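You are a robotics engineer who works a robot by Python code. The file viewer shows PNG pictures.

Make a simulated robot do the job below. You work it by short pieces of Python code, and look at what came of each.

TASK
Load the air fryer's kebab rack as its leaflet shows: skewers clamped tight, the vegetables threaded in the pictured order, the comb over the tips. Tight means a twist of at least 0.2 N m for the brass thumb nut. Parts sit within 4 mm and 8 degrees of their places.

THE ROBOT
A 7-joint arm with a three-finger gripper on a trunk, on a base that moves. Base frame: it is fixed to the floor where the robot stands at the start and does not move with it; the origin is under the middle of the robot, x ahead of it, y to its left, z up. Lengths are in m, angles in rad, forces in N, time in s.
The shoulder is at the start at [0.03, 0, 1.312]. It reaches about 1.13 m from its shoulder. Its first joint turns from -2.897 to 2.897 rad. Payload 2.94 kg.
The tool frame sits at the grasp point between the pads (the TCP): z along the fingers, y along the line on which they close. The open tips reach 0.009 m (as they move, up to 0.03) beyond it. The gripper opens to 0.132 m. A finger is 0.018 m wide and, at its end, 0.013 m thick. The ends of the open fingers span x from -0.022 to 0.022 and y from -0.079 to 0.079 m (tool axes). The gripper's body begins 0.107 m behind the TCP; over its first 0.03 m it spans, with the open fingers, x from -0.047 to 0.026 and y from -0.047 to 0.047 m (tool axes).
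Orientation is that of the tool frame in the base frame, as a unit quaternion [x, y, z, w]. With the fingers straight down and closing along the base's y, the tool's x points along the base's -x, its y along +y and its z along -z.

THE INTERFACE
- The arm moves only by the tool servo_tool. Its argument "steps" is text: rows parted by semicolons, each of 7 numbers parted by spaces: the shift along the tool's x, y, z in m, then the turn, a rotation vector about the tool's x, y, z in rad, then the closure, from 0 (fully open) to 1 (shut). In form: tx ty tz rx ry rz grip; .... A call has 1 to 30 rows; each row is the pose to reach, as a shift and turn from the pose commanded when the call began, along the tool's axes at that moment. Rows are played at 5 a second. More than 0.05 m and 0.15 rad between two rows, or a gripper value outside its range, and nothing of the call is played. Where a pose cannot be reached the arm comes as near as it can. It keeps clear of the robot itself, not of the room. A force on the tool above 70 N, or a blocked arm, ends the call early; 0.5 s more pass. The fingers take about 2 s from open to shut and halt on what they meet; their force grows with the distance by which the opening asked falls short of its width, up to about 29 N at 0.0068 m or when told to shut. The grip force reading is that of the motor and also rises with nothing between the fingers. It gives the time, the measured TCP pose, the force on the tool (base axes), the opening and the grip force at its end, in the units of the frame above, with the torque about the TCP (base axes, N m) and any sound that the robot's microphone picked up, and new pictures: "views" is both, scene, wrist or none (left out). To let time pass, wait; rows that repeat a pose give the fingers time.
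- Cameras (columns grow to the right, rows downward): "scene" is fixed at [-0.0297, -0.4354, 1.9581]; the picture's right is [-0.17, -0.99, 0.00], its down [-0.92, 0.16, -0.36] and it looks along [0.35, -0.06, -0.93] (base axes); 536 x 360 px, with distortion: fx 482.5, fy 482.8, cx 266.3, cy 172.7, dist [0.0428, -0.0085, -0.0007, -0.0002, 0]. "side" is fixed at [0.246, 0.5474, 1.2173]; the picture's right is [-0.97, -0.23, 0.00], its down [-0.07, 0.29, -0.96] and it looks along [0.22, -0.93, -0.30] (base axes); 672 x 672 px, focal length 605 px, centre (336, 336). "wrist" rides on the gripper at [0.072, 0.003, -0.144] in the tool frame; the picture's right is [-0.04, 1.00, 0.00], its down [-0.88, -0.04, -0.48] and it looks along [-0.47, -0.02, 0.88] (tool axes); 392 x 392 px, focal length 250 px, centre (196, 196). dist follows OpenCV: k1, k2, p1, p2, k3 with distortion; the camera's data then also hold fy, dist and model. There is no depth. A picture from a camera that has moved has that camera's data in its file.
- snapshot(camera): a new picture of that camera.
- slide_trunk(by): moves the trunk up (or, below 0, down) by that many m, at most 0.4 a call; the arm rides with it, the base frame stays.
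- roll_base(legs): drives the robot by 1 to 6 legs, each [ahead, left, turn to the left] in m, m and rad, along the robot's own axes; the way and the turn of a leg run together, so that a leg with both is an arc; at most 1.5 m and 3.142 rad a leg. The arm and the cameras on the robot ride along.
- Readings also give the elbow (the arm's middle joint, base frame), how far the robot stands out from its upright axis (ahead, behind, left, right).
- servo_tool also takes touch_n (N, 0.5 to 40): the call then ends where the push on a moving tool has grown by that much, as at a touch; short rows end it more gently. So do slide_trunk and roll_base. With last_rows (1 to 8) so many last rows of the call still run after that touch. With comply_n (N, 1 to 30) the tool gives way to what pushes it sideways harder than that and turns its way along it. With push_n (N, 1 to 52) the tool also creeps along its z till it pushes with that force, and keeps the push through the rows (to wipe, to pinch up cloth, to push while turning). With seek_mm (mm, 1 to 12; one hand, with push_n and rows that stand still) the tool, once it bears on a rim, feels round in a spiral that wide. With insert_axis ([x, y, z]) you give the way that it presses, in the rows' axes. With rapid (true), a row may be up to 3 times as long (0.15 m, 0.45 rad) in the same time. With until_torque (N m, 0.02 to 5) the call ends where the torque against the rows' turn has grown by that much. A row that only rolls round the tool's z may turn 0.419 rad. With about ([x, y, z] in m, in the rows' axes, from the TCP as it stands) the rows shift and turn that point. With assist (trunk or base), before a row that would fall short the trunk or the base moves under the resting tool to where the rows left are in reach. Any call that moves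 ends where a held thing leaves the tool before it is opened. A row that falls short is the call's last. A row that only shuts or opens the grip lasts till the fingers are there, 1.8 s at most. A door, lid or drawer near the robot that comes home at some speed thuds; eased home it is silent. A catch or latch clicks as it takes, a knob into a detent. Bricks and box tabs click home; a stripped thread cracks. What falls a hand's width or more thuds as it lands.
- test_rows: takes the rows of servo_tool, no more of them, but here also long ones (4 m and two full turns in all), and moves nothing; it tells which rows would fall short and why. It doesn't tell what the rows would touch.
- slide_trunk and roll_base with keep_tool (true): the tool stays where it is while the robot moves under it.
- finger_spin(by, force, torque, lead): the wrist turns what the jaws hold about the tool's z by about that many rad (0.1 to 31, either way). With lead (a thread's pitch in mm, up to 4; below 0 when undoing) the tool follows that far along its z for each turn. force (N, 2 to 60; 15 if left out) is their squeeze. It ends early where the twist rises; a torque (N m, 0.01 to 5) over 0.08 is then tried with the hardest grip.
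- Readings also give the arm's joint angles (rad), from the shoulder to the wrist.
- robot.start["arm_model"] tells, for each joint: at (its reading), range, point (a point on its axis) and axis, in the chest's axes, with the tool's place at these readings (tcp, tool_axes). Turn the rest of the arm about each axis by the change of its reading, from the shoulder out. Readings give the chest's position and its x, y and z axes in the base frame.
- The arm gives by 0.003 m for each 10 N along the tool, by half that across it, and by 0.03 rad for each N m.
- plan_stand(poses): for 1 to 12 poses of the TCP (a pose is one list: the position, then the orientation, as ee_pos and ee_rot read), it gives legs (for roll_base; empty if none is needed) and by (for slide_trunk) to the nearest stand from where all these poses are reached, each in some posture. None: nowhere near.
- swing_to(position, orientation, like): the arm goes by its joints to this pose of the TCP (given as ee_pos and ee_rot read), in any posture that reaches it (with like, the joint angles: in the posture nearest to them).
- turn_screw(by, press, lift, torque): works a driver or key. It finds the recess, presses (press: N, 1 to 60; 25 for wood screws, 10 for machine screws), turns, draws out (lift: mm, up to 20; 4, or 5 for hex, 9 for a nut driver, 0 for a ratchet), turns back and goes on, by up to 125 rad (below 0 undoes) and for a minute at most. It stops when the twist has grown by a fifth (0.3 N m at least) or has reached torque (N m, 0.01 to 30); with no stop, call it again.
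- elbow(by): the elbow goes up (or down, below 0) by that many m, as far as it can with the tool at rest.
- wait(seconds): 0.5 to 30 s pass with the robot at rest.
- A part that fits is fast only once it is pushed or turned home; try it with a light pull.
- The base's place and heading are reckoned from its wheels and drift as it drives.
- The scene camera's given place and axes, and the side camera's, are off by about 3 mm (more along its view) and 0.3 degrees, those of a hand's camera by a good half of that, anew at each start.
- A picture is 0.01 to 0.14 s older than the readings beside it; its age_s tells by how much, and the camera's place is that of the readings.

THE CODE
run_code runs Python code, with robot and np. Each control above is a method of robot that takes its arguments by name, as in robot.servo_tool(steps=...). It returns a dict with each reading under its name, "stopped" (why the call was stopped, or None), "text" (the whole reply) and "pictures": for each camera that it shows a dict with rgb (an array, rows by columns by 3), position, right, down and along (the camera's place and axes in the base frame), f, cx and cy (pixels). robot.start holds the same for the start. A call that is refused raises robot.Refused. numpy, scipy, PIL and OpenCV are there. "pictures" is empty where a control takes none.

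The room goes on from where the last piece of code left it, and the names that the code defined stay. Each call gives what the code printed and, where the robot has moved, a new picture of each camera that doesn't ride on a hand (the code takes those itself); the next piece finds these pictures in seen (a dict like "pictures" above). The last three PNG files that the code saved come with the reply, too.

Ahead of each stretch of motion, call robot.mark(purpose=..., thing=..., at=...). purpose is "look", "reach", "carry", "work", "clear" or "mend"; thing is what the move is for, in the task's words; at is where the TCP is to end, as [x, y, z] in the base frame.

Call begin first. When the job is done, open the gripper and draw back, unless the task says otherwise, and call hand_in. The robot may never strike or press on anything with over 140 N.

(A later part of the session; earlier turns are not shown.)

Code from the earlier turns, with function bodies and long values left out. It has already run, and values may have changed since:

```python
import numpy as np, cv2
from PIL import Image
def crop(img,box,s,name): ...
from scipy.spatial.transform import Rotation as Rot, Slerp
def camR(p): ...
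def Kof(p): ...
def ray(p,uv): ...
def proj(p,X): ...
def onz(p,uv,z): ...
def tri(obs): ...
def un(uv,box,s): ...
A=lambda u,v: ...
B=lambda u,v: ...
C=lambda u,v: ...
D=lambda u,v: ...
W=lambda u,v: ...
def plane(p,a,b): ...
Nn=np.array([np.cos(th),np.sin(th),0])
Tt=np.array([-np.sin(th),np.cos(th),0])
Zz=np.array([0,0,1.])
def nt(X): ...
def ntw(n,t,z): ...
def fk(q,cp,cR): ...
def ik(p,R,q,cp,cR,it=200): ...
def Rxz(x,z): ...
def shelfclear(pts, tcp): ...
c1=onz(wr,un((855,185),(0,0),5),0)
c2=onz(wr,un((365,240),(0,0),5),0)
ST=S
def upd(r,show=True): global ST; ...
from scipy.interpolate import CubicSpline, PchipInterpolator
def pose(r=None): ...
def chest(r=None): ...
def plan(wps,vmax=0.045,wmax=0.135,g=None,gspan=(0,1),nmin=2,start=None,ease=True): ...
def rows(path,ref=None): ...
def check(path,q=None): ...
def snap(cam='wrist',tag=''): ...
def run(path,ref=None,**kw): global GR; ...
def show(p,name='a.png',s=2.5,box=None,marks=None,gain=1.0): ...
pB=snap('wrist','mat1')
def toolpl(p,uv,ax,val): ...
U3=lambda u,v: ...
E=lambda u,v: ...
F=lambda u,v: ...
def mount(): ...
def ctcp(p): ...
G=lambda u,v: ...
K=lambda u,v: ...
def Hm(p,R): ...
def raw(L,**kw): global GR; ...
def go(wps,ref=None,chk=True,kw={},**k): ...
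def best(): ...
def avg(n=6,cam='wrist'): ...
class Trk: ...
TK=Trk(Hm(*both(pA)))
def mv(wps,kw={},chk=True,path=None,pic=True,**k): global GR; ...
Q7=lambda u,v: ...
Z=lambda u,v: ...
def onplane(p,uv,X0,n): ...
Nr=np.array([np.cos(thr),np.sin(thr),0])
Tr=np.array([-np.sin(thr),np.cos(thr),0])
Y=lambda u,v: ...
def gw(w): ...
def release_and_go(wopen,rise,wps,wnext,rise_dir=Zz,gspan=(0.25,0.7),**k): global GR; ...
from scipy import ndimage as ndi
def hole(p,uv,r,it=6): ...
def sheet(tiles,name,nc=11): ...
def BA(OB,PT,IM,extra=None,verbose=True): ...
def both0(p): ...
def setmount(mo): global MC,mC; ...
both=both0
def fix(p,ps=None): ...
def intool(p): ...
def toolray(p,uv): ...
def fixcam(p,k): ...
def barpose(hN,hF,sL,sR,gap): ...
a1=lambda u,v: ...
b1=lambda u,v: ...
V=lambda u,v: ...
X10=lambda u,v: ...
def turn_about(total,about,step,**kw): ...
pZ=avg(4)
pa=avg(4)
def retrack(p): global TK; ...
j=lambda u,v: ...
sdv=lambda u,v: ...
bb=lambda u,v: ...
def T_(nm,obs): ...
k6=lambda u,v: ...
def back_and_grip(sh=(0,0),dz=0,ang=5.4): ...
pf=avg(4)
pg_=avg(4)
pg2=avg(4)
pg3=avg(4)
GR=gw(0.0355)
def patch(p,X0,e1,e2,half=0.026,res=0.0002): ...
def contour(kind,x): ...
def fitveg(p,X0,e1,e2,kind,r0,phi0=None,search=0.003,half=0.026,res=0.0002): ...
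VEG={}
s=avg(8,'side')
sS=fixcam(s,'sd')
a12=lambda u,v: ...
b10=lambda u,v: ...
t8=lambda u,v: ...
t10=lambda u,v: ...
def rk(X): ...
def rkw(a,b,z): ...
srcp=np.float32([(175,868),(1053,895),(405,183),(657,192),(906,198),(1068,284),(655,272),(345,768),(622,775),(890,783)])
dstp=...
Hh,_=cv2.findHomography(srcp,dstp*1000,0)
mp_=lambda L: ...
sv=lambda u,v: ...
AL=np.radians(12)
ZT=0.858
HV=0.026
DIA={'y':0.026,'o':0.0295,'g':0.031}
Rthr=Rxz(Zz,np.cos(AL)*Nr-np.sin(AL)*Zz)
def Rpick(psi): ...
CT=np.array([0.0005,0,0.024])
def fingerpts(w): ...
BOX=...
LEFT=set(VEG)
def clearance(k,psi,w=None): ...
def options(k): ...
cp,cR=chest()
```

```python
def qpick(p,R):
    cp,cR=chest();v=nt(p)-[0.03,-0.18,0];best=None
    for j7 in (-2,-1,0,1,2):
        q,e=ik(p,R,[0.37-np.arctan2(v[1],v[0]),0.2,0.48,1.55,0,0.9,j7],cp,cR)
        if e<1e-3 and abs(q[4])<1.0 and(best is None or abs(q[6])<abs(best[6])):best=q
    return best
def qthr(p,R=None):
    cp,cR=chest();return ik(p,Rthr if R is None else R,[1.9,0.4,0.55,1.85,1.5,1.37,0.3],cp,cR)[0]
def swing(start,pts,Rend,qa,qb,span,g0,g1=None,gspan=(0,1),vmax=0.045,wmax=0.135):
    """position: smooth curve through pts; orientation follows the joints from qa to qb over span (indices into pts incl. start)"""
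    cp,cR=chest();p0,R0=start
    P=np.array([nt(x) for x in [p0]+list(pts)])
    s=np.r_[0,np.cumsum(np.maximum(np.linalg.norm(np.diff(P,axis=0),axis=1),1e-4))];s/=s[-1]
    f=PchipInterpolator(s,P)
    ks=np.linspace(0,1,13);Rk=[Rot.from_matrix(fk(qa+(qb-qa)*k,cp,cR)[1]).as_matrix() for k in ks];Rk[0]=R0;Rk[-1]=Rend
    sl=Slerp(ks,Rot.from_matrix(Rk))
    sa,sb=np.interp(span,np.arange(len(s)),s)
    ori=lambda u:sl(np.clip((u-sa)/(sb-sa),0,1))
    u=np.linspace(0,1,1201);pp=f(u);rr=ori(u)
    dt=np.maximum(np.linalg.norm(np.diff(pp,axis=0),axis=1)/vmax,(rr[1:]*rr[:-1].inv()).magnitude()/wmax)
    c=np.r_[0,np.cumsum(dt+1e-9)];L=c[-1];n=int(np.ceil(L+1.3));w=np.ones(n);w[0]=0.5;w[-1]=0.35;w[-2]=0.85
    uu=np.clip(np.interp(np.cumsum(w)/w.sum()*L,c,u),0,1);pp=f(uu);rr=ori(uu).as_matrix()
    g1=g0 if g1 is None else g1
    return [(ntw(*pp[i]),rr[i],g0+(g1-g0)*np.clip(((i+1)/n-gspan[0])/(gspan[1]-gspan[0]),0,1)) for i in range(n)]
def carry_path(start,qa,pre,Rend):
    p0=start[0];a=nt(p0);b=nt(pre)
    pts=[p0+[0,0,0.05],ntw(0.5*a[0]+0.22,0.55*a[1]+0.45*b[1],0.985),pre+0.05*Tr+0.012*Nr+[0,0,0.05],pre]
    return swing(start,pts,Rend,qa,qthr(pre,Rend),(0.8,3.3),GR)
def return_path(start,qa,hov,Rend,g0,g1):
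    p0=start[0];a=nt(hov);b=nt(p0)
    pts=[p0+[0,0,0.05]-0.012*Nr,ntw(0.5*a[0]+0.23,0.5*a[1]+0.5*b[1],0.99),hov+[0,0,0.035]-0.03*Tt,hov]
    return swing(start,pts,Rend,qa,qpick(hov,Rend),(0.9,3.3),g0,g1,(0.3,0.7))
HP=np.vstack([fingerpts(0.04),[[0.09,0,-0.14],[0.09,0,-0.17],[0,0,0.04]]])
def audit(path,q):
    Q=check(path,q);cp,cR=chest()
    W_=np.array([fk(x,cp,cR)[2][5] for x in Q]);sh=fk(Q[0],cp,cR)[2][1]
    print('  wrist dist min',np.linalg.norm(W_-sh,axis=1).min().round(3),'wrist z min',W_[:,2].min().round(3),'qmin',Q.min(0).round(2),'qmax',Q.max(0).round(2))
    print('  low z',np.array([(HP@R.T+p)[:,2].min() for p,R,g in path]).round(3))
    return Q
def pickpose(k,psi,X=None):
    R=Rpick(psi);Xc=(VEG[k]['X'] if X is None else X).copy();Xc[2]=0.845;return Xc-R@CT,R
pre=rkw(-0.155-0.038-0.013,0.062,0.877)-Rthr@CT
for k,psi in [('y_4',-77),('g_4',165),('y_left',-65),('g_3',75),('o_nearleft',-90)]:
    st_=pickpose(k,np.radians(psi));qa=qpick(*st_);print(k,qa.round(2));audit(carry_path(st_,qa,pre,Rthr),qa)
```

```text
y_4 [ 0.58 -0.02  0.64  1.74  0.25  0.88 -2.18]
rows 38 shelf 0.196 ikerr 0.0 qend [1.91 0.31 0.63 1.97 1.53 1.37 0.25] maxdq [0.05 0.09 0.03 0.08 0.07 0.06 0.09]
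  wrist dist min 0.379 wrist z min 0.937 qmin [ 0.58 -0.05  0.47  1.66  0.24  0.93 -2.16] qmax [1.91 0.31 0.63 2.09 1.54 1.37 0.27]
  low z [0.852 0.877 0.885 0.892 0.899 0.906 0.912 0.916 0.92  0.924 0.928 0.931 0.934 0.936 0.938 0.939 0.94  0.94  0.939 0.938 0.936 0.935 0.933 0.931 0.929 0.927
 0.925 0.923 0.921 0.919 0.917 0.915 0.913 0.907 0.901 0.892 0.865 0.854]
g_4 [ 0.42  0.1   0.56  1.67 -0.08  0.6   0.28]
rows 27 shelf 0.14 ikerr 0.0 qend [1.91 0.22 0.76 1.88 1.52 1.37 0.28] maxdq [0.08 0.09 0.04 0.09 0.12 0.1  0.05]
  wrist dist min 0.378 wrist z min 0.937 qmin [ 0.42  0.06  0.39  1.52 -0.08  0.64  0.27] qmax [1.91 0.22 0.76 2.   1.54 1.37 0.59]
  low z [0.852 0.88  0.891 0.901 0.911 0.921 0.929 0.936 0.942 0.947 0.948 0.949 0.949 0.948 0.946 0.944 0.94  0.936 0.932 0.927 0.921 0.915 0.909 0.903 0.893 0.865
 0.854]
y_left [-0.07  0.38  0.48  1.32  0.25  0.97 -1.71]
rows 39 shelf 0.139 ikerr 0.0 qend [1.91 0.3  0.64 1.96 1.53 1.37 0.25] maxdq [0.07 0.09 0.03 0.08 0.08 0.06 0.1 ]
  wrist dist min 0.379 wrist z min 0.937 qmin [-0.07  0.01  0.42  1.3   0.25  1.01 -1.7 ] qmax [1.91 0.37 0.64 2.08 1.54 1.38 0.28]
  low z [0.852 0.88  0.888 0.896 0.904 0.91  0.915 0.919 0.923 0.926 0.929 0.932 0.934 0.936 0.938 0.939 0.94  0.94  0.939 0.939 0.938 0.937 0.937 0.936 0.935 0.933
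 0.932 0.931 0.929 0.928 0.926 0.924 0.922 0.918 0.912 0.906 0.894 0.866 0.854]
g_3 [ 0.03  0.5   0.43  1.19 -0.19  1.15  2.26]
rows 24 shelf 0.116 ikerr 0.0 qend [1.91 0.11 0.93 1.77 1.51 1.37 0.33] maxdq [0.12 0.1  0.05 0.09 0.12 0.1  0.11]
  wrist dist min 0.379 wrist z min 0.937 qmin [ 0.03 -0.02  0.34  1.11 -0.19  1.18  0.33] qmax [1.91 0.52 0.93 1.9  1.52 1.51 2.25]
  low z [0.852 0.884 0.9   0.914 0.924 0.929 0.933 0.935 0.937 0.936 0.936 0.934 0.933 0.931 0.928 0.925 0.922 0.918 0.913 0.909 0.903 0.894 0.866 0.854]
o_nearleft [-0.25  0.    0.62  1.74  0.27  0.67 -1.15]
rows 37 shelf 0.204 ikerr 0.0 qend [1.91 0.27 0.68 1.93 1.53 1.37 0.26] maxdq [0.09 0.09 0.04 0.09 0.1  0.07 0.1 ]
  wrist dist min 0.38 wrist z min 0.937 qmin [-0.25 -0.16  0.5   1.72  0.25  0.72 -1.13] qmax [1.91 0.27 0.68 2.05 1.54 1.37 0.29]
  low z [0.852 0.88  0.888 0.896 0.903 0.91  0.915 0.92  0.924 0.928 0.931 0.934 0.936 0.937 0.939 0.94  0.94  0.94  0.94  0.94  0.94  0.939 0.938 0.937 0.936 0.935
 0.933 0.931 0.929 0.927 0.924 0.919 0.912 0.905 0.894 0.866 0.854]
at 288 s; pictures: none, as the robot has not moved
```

```python
import itertools,functools
def fingerpts(w):
    P=[]
    for z in np.linspace(-0.10,0.030,53):
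        th_=0.013+0.006*np.clip((0.011-z)/0.006,0,1); ex=0 if z>0.011 else 0.002; y0=w/2 if z>-0.04 else w/2+(0.03-w/2)*(-0.04-z)/0.06
        if z<-0.01 and round(z/0.0025)%4:continue
        for y in (y0,y0+th_/2,y0+th_):
            for x in np.linspace(-0.022-ex,0.022+ex,9):P.append((x,y,z))
            for x in np.linspace(-0.009-ex,0.009+ex,4):P.append((x,-y,z))
    for x in np.linspace(-0.047,0.026,6):
        for y in np.linspace(-0.047,0.047,7):P.append((x,y,-0.107))
    return np.array(P)
fingerpts=functools.lru_cache(None)(fingerpts)
def cands(k):
    if k[0]=='y':return [a for a in np.degrees(VEG[k]['ang'])+np.arange(0,4)*90 if 55<=a<=250]
    return list(range(60,251,10))
ALLV=set(VEG);CL={}
for k in VEG:
    for a in cands(k):
        LEFT={k};base_=clearance(k,np.radians(a),DIA[k[0]]+0.011);d={}
        for j in ALLV-{k}:
            LEFT={k,j};d[j]=clearance(k,np.radians(a),DIA[k[0]]+0.011)
        CL[k,a]=(base_,d)
LEFT=set(ALLV)
def bestopt(k,left):
    return max(((min([CL[k,a][0]]+[CL[k,a][1][j] for j in left if j!=k]),a) for a in cands(k)),key=lambda x:min(x[0],0.012)-abs(x[1]-110)*2e-5)
seq='yogygyogogyo'
@functools.lru_cache(None)
def solve(left):
    if not left:return (1,0,())
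    c=seq[12-len(left)];out=None
    for k in sorted(left):
        if k[0]!=c:continue
        m,a=bestopt(k,left);r=solve(left-{k});v=(min(m,r[0]),r[1]+min(m,0.012),((k,round(a,1),round(m*1000,1)),)+r[2])
        if out is None or (round(v[0],4),v[1])>(round(out[0],4),out[1]):out=v
    return out
ORDER=solve(frozenset(ALLV));print(ORDER)
```

```text
(np.float64(0.0), np.float64(0.13199999999999998), (('y_2', np.float64(82.2), np.float64(0.0)), ('o_2', 100, np.float64(16.5)), ('g_2', 110, np.float64(19.9)), ('y_3', np.float64(109.0), np.float64(16.9)), ('g_3', 70, np.float64(14.6)), ('y_4', np.float64(103.2), np.float64(13.4)), ('o_3', 180, np.float64(12.0)), ('g_4', 150, np.float64(13.4)), ('o_4', 110, 50.0), ('g_left', 110, np.float64(22.7)), ('y_left', np.float64(114.9), np.float64(26.7)), ('o_nearleft', 110, 50.0)))
at 288 s; pictures: none, as the robot has not moved
```

```python
for (k,a),(b_,d) in CL.items():
    if k in('y_2','o_3'):print(k,round(a),round(b_*1000,1),{j:round(v*1000,1) for j,v in d.items() if v<min(b_,0.02)})
for a in (-98,-8):
    LEFT={'y_2','o_3'};print(a,clearance('y_2',np.radians(a),0.036))
for a in range(-100,61,20):
    LEFT={'y_2','o_3'};print('o3',a,round(clearance('o_3',np.radians(a),0.040)*1000,1))
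LEFT=set(ALLV)
```

```text
y_2 82 0.0 {}
y_2 172 0.0 {'o_3': np.float64(-2.4)}
o_3 60 0.0 {}
o_3 70 0.0 {}
o_3 80 0.0 {}
o_3 90 2.0 {}
o_3 100 0.0 {}
o_3 110 0.0 {}
o_3 120 0.0 {}
o_3 130 0.0 {}
o_3 140 0.0 {}
o_3 150 0.0 {}
o_3 160 2.1 {'y_2': np.float64(0.0)}
o_3 170 6.6 {'y_2': np.float64(0.0)}
o_3 180 12.0 {'y_2': np.float64(0.0)}
o_3 190 15.9 {'y_3': np.float64(11.4), 'y_2': np.float64(0.0)}
o_3 200 14.0 {'y_2': np.float64(0.0)}
o_3 210 9.5 {'y_2': np.float64(0.0)}
o_3 220 5.8 {'y_2': np.float64(0.0)}
o_3 230 3.0 {'o_4': np.float64(2.9), 'y_2': np.float64(2.4)}
o_3 240 1.2 {}
o_3 250 0.4 {}
-98 0.0
-8 -0.00048617885214144625
o3 -100 1.0
o3 -80 1.1
o3 -60 1.9
o3 -40 2.8
o3 -20 0.1
o3 0 0.0
o3 20 0.0
o3 40 0.0
o3 60 0.0
at 288 s; pictures: none, as the robot has not moved
```

```python
JOB=[('y_4',103.2),('o_4',90),('g_4',160),('y_3',109.0),('g_3',70),('y_2',172.2),('o_3',190),('g_2',110),('o_2',100),('g_left',110),('y_left',114.9),('o_nearleft',110)]
NAME={'y':'yellow cube','o':'orange slice','g':'green slice'}
L_=set(ALLV)
for k,a in JOB:
    LEFT=set(L_);print(k,a,round(clearance(k,np.radians(a),DIA[k[0]]+0.011)*1000,1));L_.discard(k)
LEFT=set(ALLV)
def find_on_mat(p,k,search=0.005):
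    X0=VEG[k]['X'].copy();X0[2]=ZT;pf_=fix(p);R=pf_['tcp'][1]
    X,r_,ph,vis=fitveg(pf_,X0,Nn,Tt,'s' if k[0]=='y' else 'c',VEG[k]['r'],phi0=VEG[k]['ang'] if k[0]=='y' else None,search=search)
    print('  found',k,nt(X),'moved',(nt(X-X0)*1000).round(1),'dia',round(2*r_,4),'ang',round(np.degrees(ph),1) if k[0]=='y' else '')
    return X,ph,vis
IV=0;k,psi=JOB[IV]
pp,Rp=pickpose(k,np.radians(psi));hov=pp+[0,0,0.04]
p,R=TK.get()
path=plan([(p+[0,0,0.04],R),(ntw(0.52,-0.55,0.985),None),(hov+[0,0,0.04]-0.06*Tt,Rp),(hov,Rp)],start=(p,R),g=gw(DIA[k[0]]+0.012),gspan=(0.3,0.7))
robot.mark(purpose='reach',thing='yellow cube 1 for the left skewer',at=pp.tolist())
ph_=mv(None,path=path)
X,ang,vis=find_on_mat(ph_,k);Image.fromarray(vis).resize((522,522)).save('b.png');show(fix(ph_),'a.png',2,marks=[X])
```

```text
y_4 103.2 13.3
o_4 90 10.3
g_4 160 18.9
y_3 109.0 15.6
g_3 70 14.6
y_2 172.2 -2.4
o_3 190 15.9
g_2 110 19.9
o_2 100 31.4
g_left 110 22.7
y_left 114.9 26.6
o_nearleft 110 50.0
rows 15 shelf 0.149 ikerr 0.0 qend [ 0.33 -0.13  0.59  1.85 -0.29  0.81  1.57] maxdq [0.1  0.13 0.06 0.14 0.03 0.08 0.08]
t 292.5 stop None ntz [ 0.4854 -0.2095  0.9109] F [0.3, -0.1, -0.1] T [0.01, 0.0, 0.0] w 0.0381 gf 0.0 
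  q [0.339, -0.127, 0.583, 1.852, -0.284, 0.81, 1.567] elbow [ 0.1341 -0.1653  1.4198] chest z 1.0149 {}
  resid mm [ 0.4 -0.7  1.9] mrad [-0.5 -2.7  0.2] to target [ 0.4 -0.7  1.9]
  found y_4 [ 0.4853 -0.213   0.858 ] moved [0.  0.5 0. ] dia 0.0262 ang 13.3
at 293 s; pictures: scene, side, b.png, a.png
```

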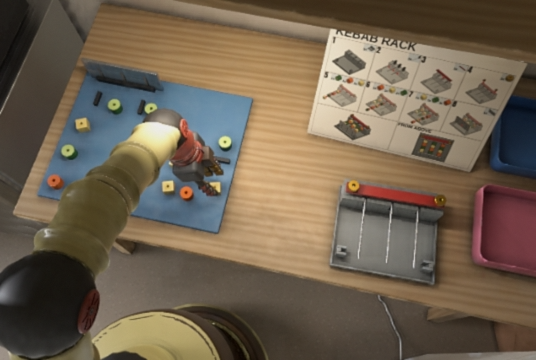

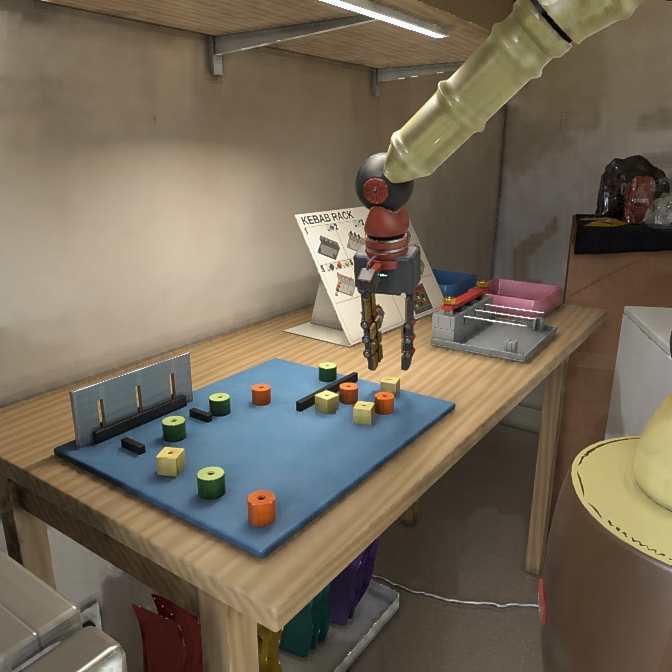

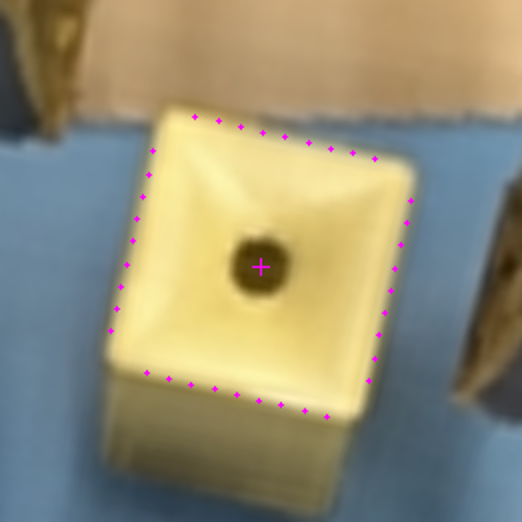

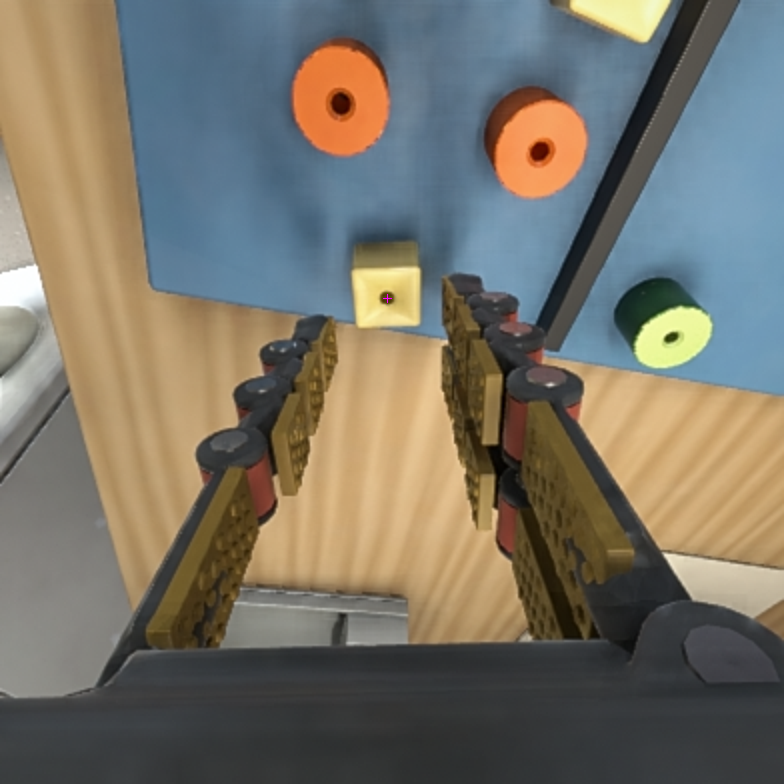

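```python
def grasp(k,psi,X,shift=np.zeros(3),squeeze=0.005):
    global HELD
    pp,Rp=pickpose(k,np.radians(psi),X);pp=pp+shift
    g=gw(DIA[k[0]]-squeeze)
    path=plan([(pp,Rp)],start=TK.get(),vmax=0.014)+[(pp,Rp,g)]
    p=mv(None,path=path,chk=False)
    tp,R=both(p);R=Rot.from_matrix([R,TK.get()[1]]).mean().as_matrix()
    a=R.T@-Zz;zt=(tp[2]+TK.get()[0][2])/2
    c0=R.T@(np.r_[X[:2],ZT]-np.r_[tp[:2],zt]);ey=np.array([0,1.,0]);ey-=a*(a@ey);ey/=np.linalg.norm(ey);ex=np.cross(ey,a)
    c0=c0-ey*(c0@ey)
    c,r_,ph,vis=fitveg(intool(p),c0,ey,-ex,'s' if k[0]=='y' else 'c',VEG[k]['r'],phi0=0 if k[0]=='y' else None,search=0.002)
    HELD=dict(k=k,c=c,a=a,ex=ex,ey=ey,r=r_,pic=p);LEFT.discard(k)
    print('  in hand: top centre',c,'axis',a,'dia',round(2*r_,4),'ph',round(ph,3))
    return p,vis
p_,vis=grasp(k,psi,X)
Image.fromarray(vis).resize((522,522)).save('b.png');show(p_,'a.png',8,(145,115,245,215))
s=avg(4,'side');show(s,'c.png',10,(350,340,430,410))
```

```text
t 295.7 stop None ntz [ 0.4839 -0.2082  0.8676] F [-0.3, -0.1, 2.1] T [0.0, -0.05, 0.0] w 0.0261 gf 17.1 
  q [0.333, -0.091, 0.635, 1.855, -0.314, 0.721, 1.613] elbow [ 0.1586 -0.1661  1.4065] chest z 1.0149 {}
  resid mm [-0.1  0.5 -1. ] mrad [-2.7 -2.1 -0.1] to target [-0.1  0.5 -1. ]
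  in hand: top centre [-0.0001  0.      0.0101] axis [ 0.2099 -0.0009  0.9777] dia 0.0237 ph -0.018
at 296 s; pictures: scene, side, b.png, a.png, c.png
```

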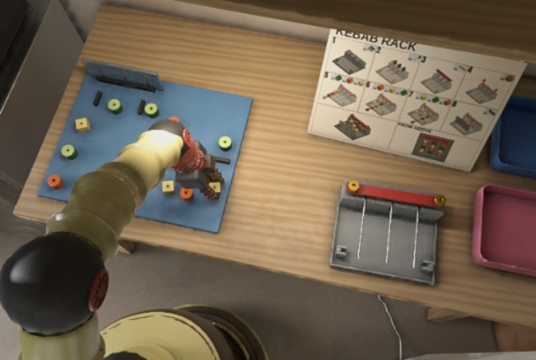

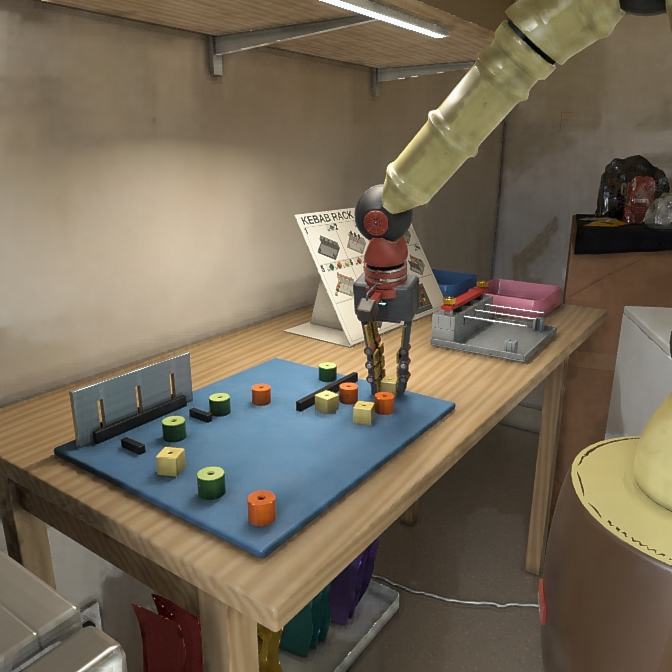

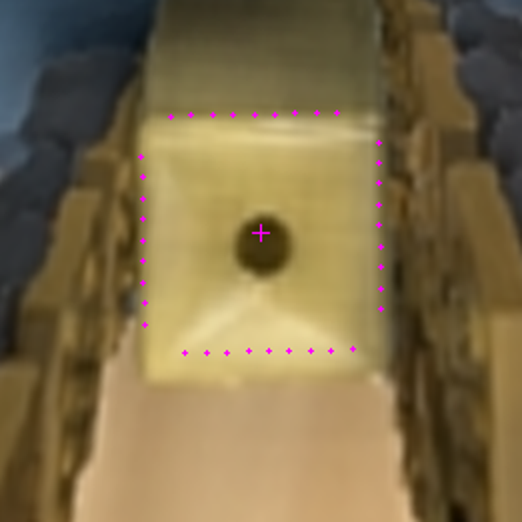

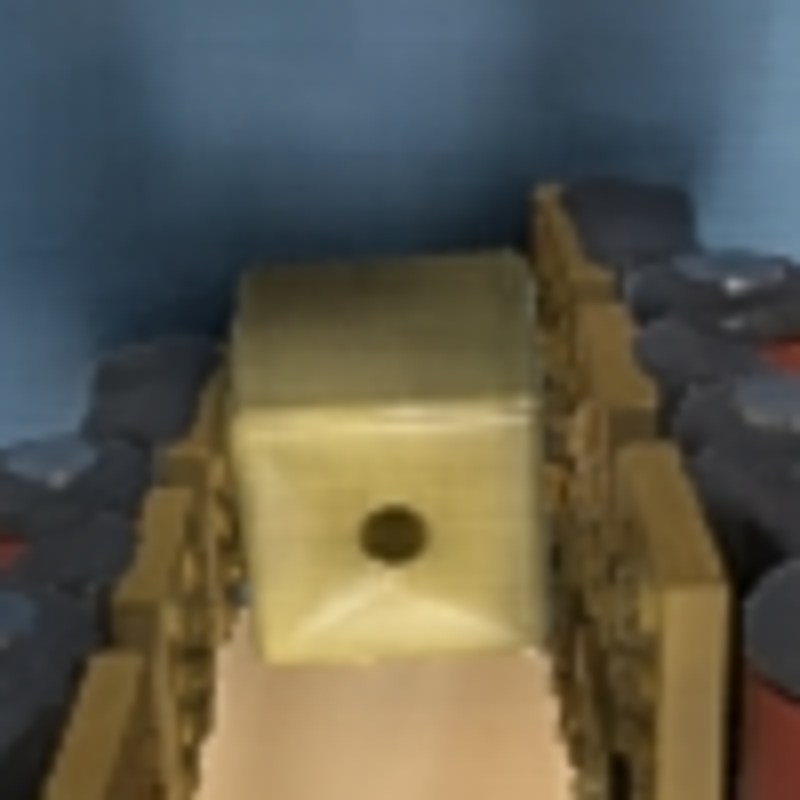

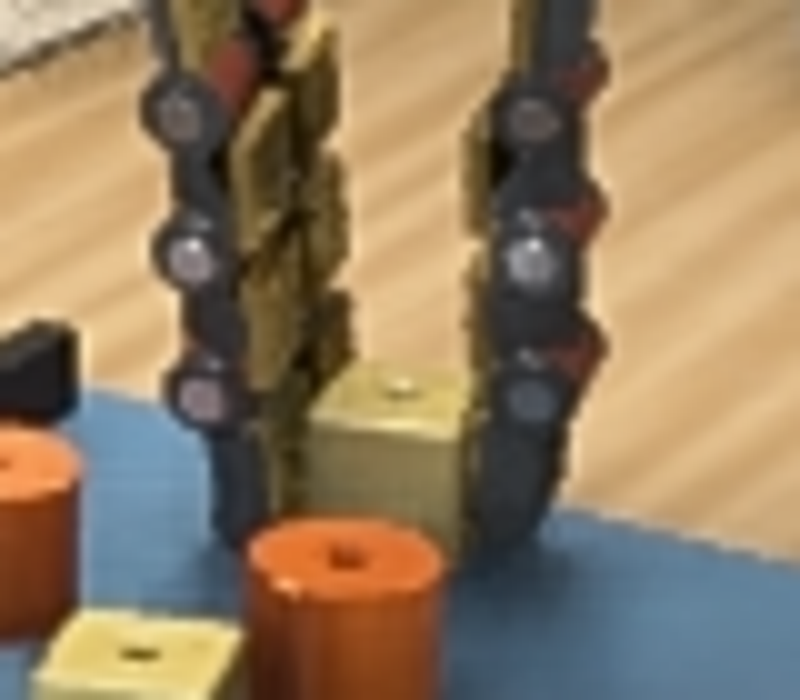

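```python
def hole_in_hand(p,H_):
    q=intool(p);dep=0.0003 if H_['k'][0]=='y' else 0.0015
    uv0=proj(q,H_['c']+dep*H_['a'])[0]
    gi=ndi.gaussian_filter(p['rgb'].astype(float).sum(2),2.2);x0,y0=np.round(uv0).astype(int);sub=gi[y0-7:y0+8,x0-6:x0+7]
    j=np.unravel_index(sub.argmin(),sub.shape);uv,_=hole(p,(x0-6+j[1],y0-7+j[0]),9)
    return onplane(q,uv,H_['c']+dep*H_['a'],H_['a'])-dep*H_['a'],uv
HELD['c'],uvh=hole_in_hand(p_,HELD);print(HELD['c'],uvh)
TIPS=[rkw(-0.1555,0.0622,0.877),rkw(-0.1552,0.0,0.877),rkw(-0.1548,-0.0612,0.877)]
ROOT=[rkw(-0.0215,0.062,0.877),rkw(-0.0215,0.0,0.877),rkw(-0.0215,-0.062,0.877)]
def thread_R(d):
    a=HELD['a'];ey=HELD['ey'];Bt=np.array([np.cross(ey,a),ey,a]).T
    return Rxz(Zz,d)@Bt.T
def to_skewer(i,gap=0.040):
    d=ROOT[i]-TIPS[i];d/=np.linalg.norm(d);R=thread_R(d)
    pre=TIPS[i]-gap*d-R@(HELD['c']+HV*HELD['a'])
    return carry_path(TK.get(),np.array(ST['joint angles']),pre,R)
path=to_skewer(0);audit(path,np.array(ST['joint angles']));print(robot.test_rows(steps=rows(path,TK.get()))['text'])
```

```text
[-0.0019  0.0002  0.0105] [193.6497 181.8977]
rows 24 shelf 0.161 ikerr 0.0 qend [1.91 0.18 0.84 1.82 1.52 1.37 0.31] maxdq [0.1  0.09 0.05 0.09 0.13 0.11 0.1 ]
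  wrist dist min 0.382 wrist z min 0.937 qmin [ 0.34 -0.11  0.42  1.54 -0.29  0.77  0.31] qmax [1.91 0.19 0.84 1.95 1.53 1.45 1.58]
  low z [0.851 0.88  0.893 0.906 0.918 0.927 0.933 0.938 0.94  0.94  0.939 0.937 0.934 0.931 0.927 0.923 0.919 0.914 0.91  0.905 0.9   0.892 0.865 0.853]
every row is in reach
at 296 s; pictures: scene, side
```

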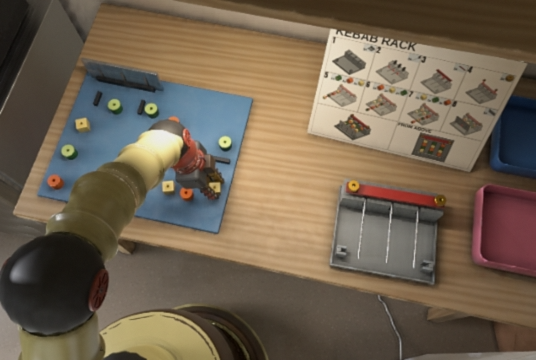

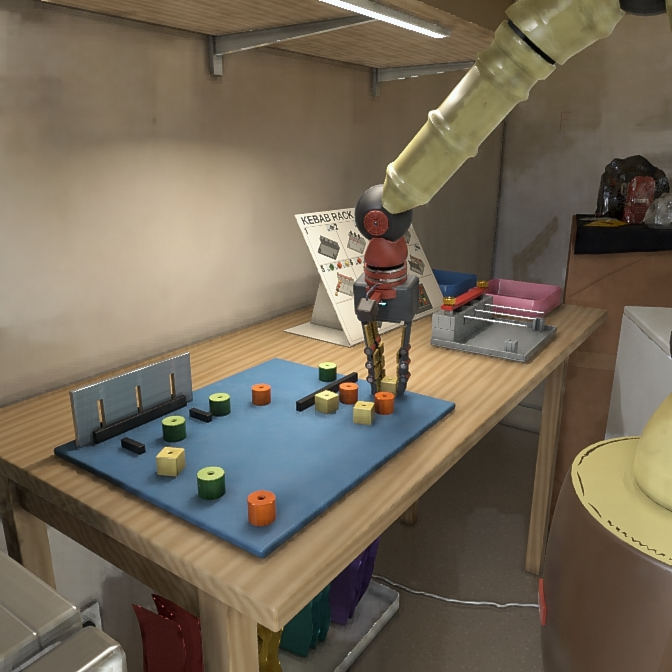

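```python
topm=[np.r_[c1[:2],0.845],np.r_[c2[:2],0.845],np.array([-0.35,-0.62,0.845]),np.array([-0.22,-0.67,0.845])]
ims=[]
for p in (pZ,pf,pg_,pg2,pg3,pa):
    show(fix(p),'t.png',1.3,marks=topm,gain=1.3);ims.append(np.array(Image.open('t.png')))
sheet(ims,'a.png',3)
import os;os.remove('t.png')
```

```text
at 296 s; pictures: a.png
```

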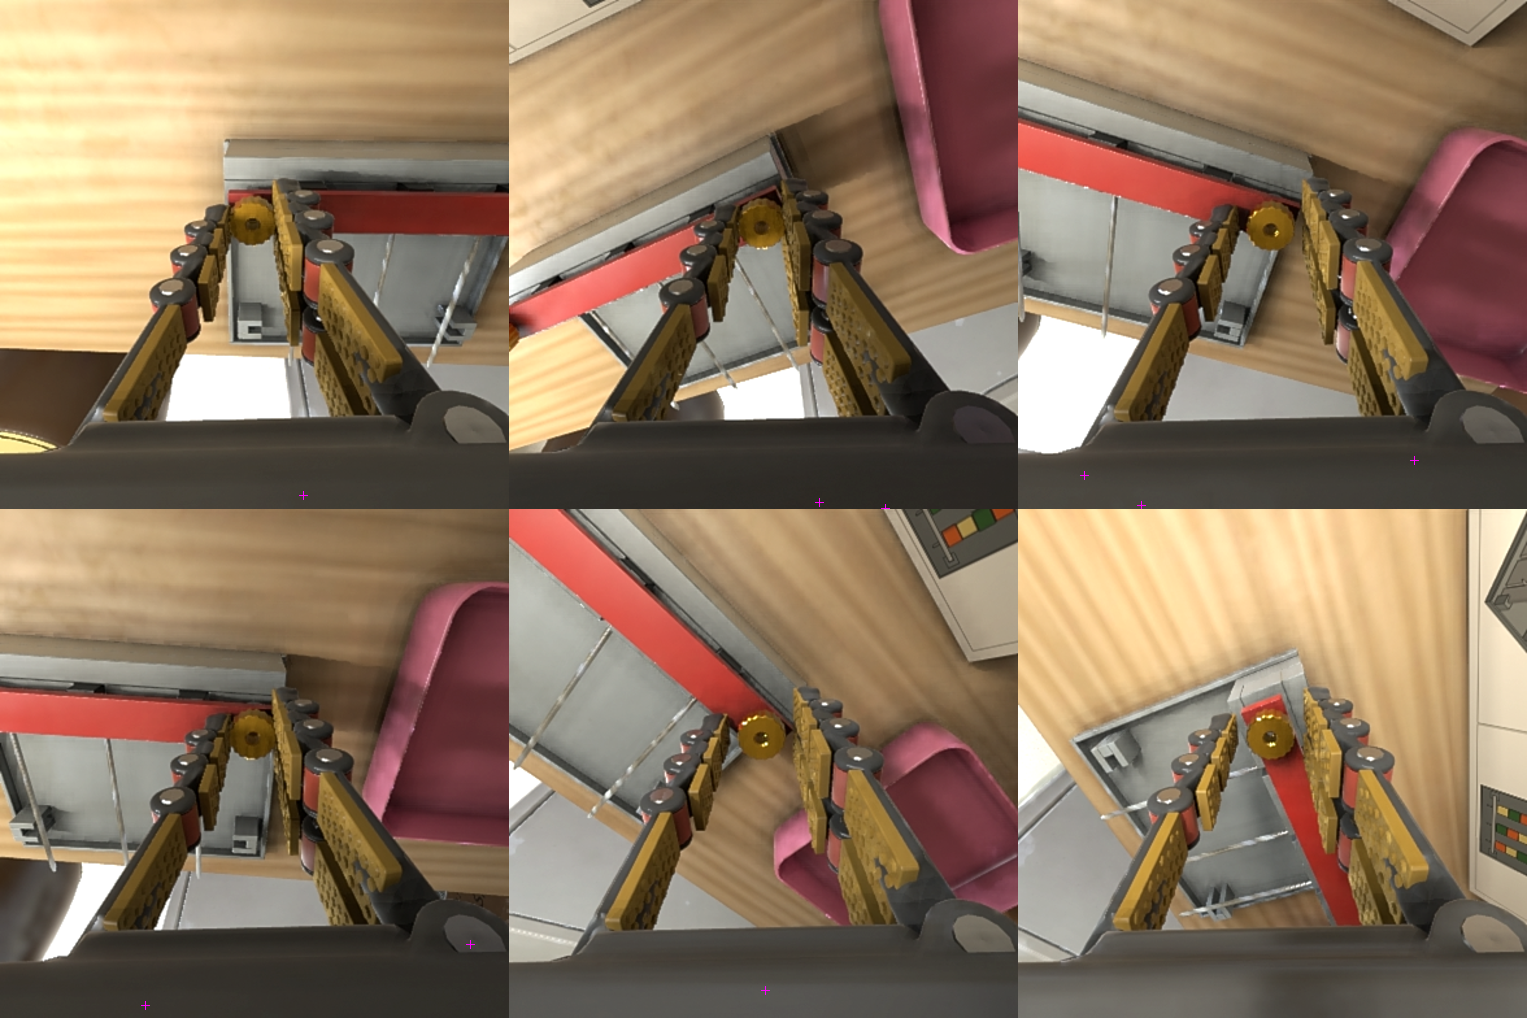

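```python
def vis_along(path,pts):
    for i,(p,R,g) in enumerate(path):
        q=fix(pB,(p,R));c=(np.array(pts)-q['position'])@camR(q).T
        print(i,[(np.round(196+249.5*x[:2]/x[2]).astype(int).tolist() if x[2]>0 else None) for x in c])
vis_along(path,[[-0.22,-0.67,0.86],[-0.14,-0.62,0.845]])
```

```text
0 [[-108, 358], [-88, 334]]
1 [[-71, 345], [-52, 322]]
2 [[-29, 349], [-13, 325]]
3 [[-1, 360], [14, 335]]
4 [[20, 374], [35, 346]]
5 [[37, 392], [51, 360]]
6 [[47, 417], [62, 378]]
7 [[54, 447], [70, 400]]
8 [[57, 488], [75, 429]]
9 [[57, 545], [76, 468]]
10 [[56, 622], [79, 517]]
11 [[56, 732], [82, 579]]
12 [[60, 892], [89, 654]]
13 [[75, 1148], [103, 747]]
14 [[120, 1598], [128, 857]]
15 [[259, 2605], [169, 985]]
16 [[849, 5774], [231, 1110]]
17 [None, [316, 1233]]
18 [None, [412, 1295]]
19 [None, [518, 1348]]
20 [None, [612, 1340]]
21 [None, [731, 1359]]
22 [None, [737, 1674]]
23 [None, [783, 2028]]
at 296 s; pictures: none, as the robot has not moved
```

```python
def slot_a(j):return -0.0352-0.027*j
robot.mark(purpose='carry',thing='yellow cube 1 for the left skewer',at=(rkw(slot_a(0),0.062,0.877)-Rthr@CT).tolist())
pt_=mv(None,path=path,chk=False)
show(fix(pt_),'a.png',3,marks=TIPS+ROOT)
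show(fix(pt_),'b.png',9,(145,85,245,205),marks=TIPS+ROOT)
s=avg(4,'side');show(s,'c.png',6,(440,250,672,380))
```

```text
t 301.7 stop None ntz [ 0.3023 -0.5762  0.8802] F [0.9, -0.2, -0.2] T [0.02, 0.01, 0.01] w 0.0261 gf 16.4 
  q [1.911, 0.164, 0.843, 1.838, 1.515, 1.367, 0.304] elbow [ 0.0349 -0.4195  1.3209] chest z 1.0154 {}
  resid mm [-0.6  0.2 -1.2] mrad [2.7 0.  5.3] to target [-0.6  0.2 -1.2]
at 302 s; pictures: scene, side, a.png, b.png, c.png
```

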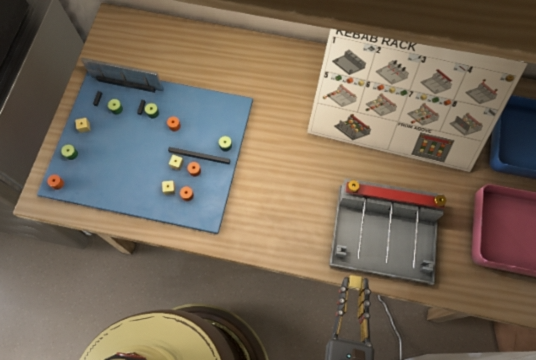

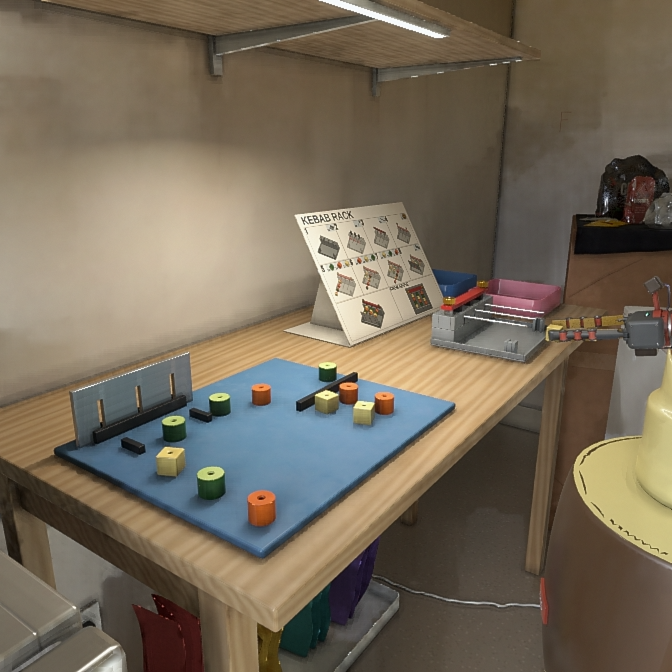

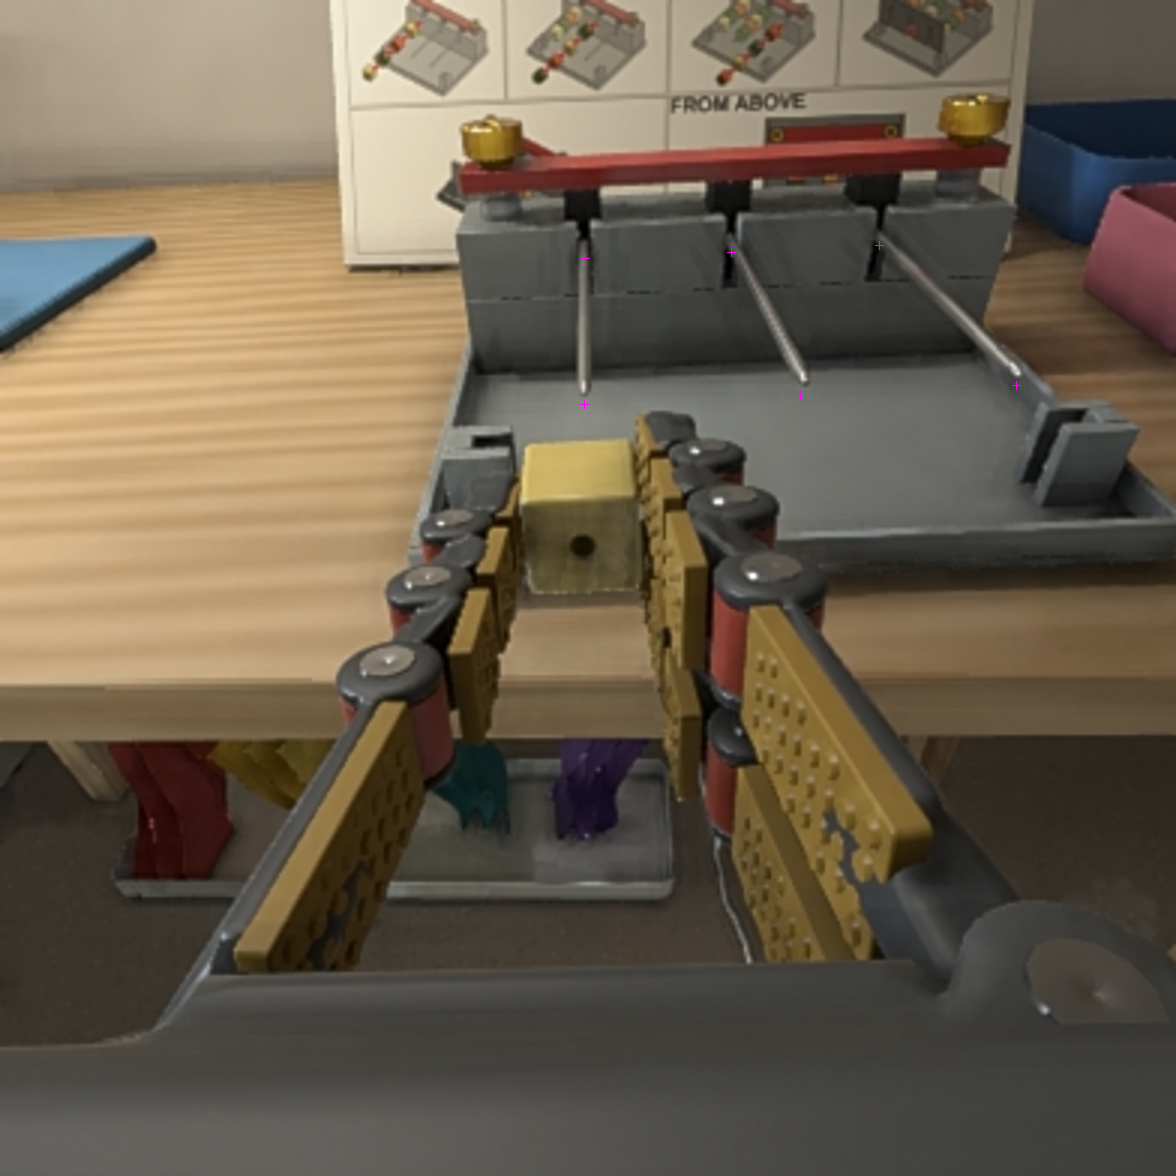

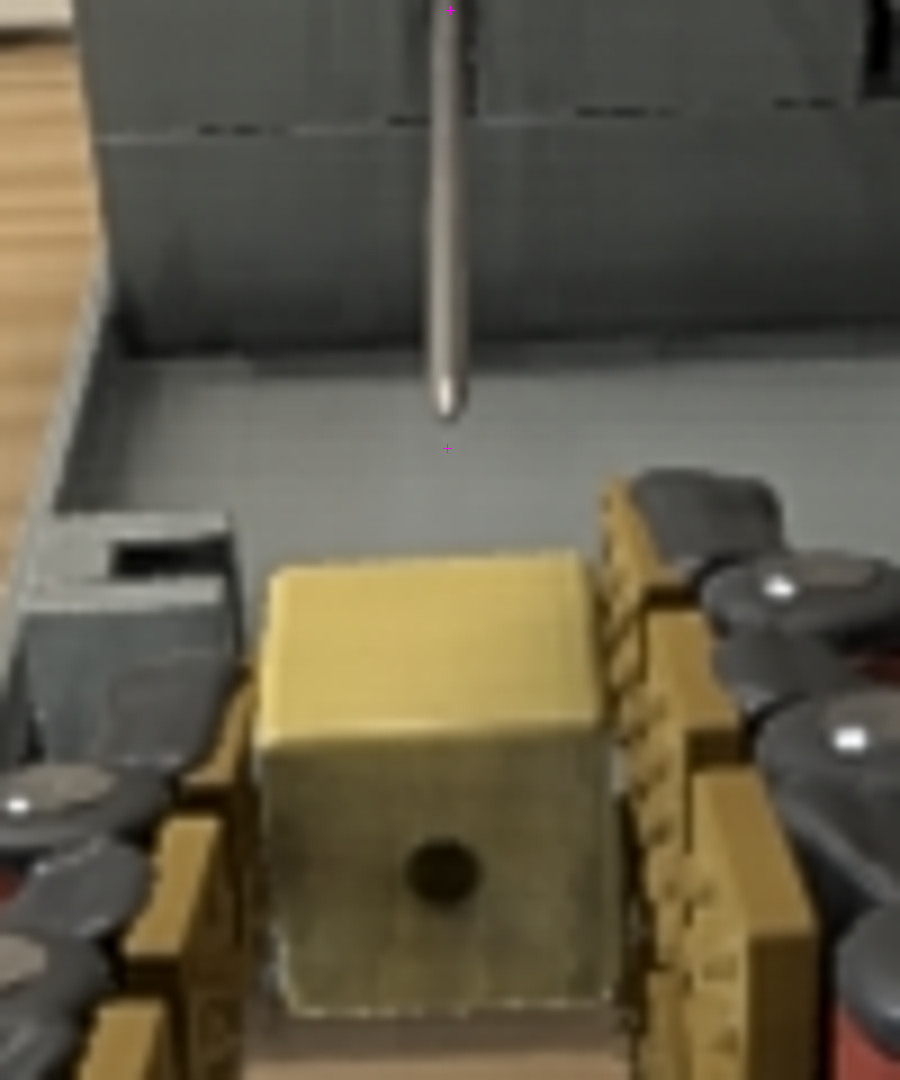

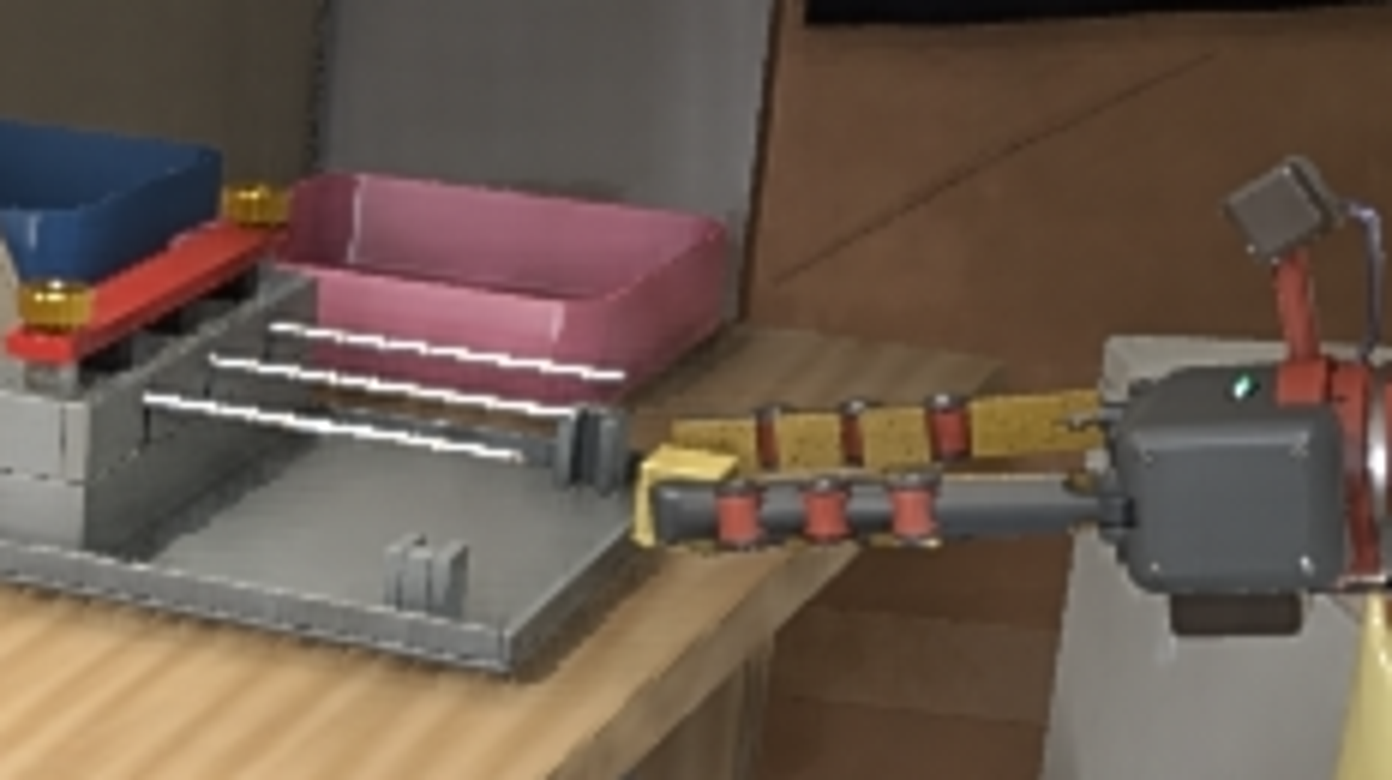

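```python
show(pt_,'a.png',7,(145,25,345,140),gain=1.4)
show(pt_,'b.png',10,(325,115,392,185),gain=1.4)
show(s,'c.png',14,(500,305,590,355),gain=1.2)
```

```text
at 302 s; pictures: a.png, b.png, c.png
```

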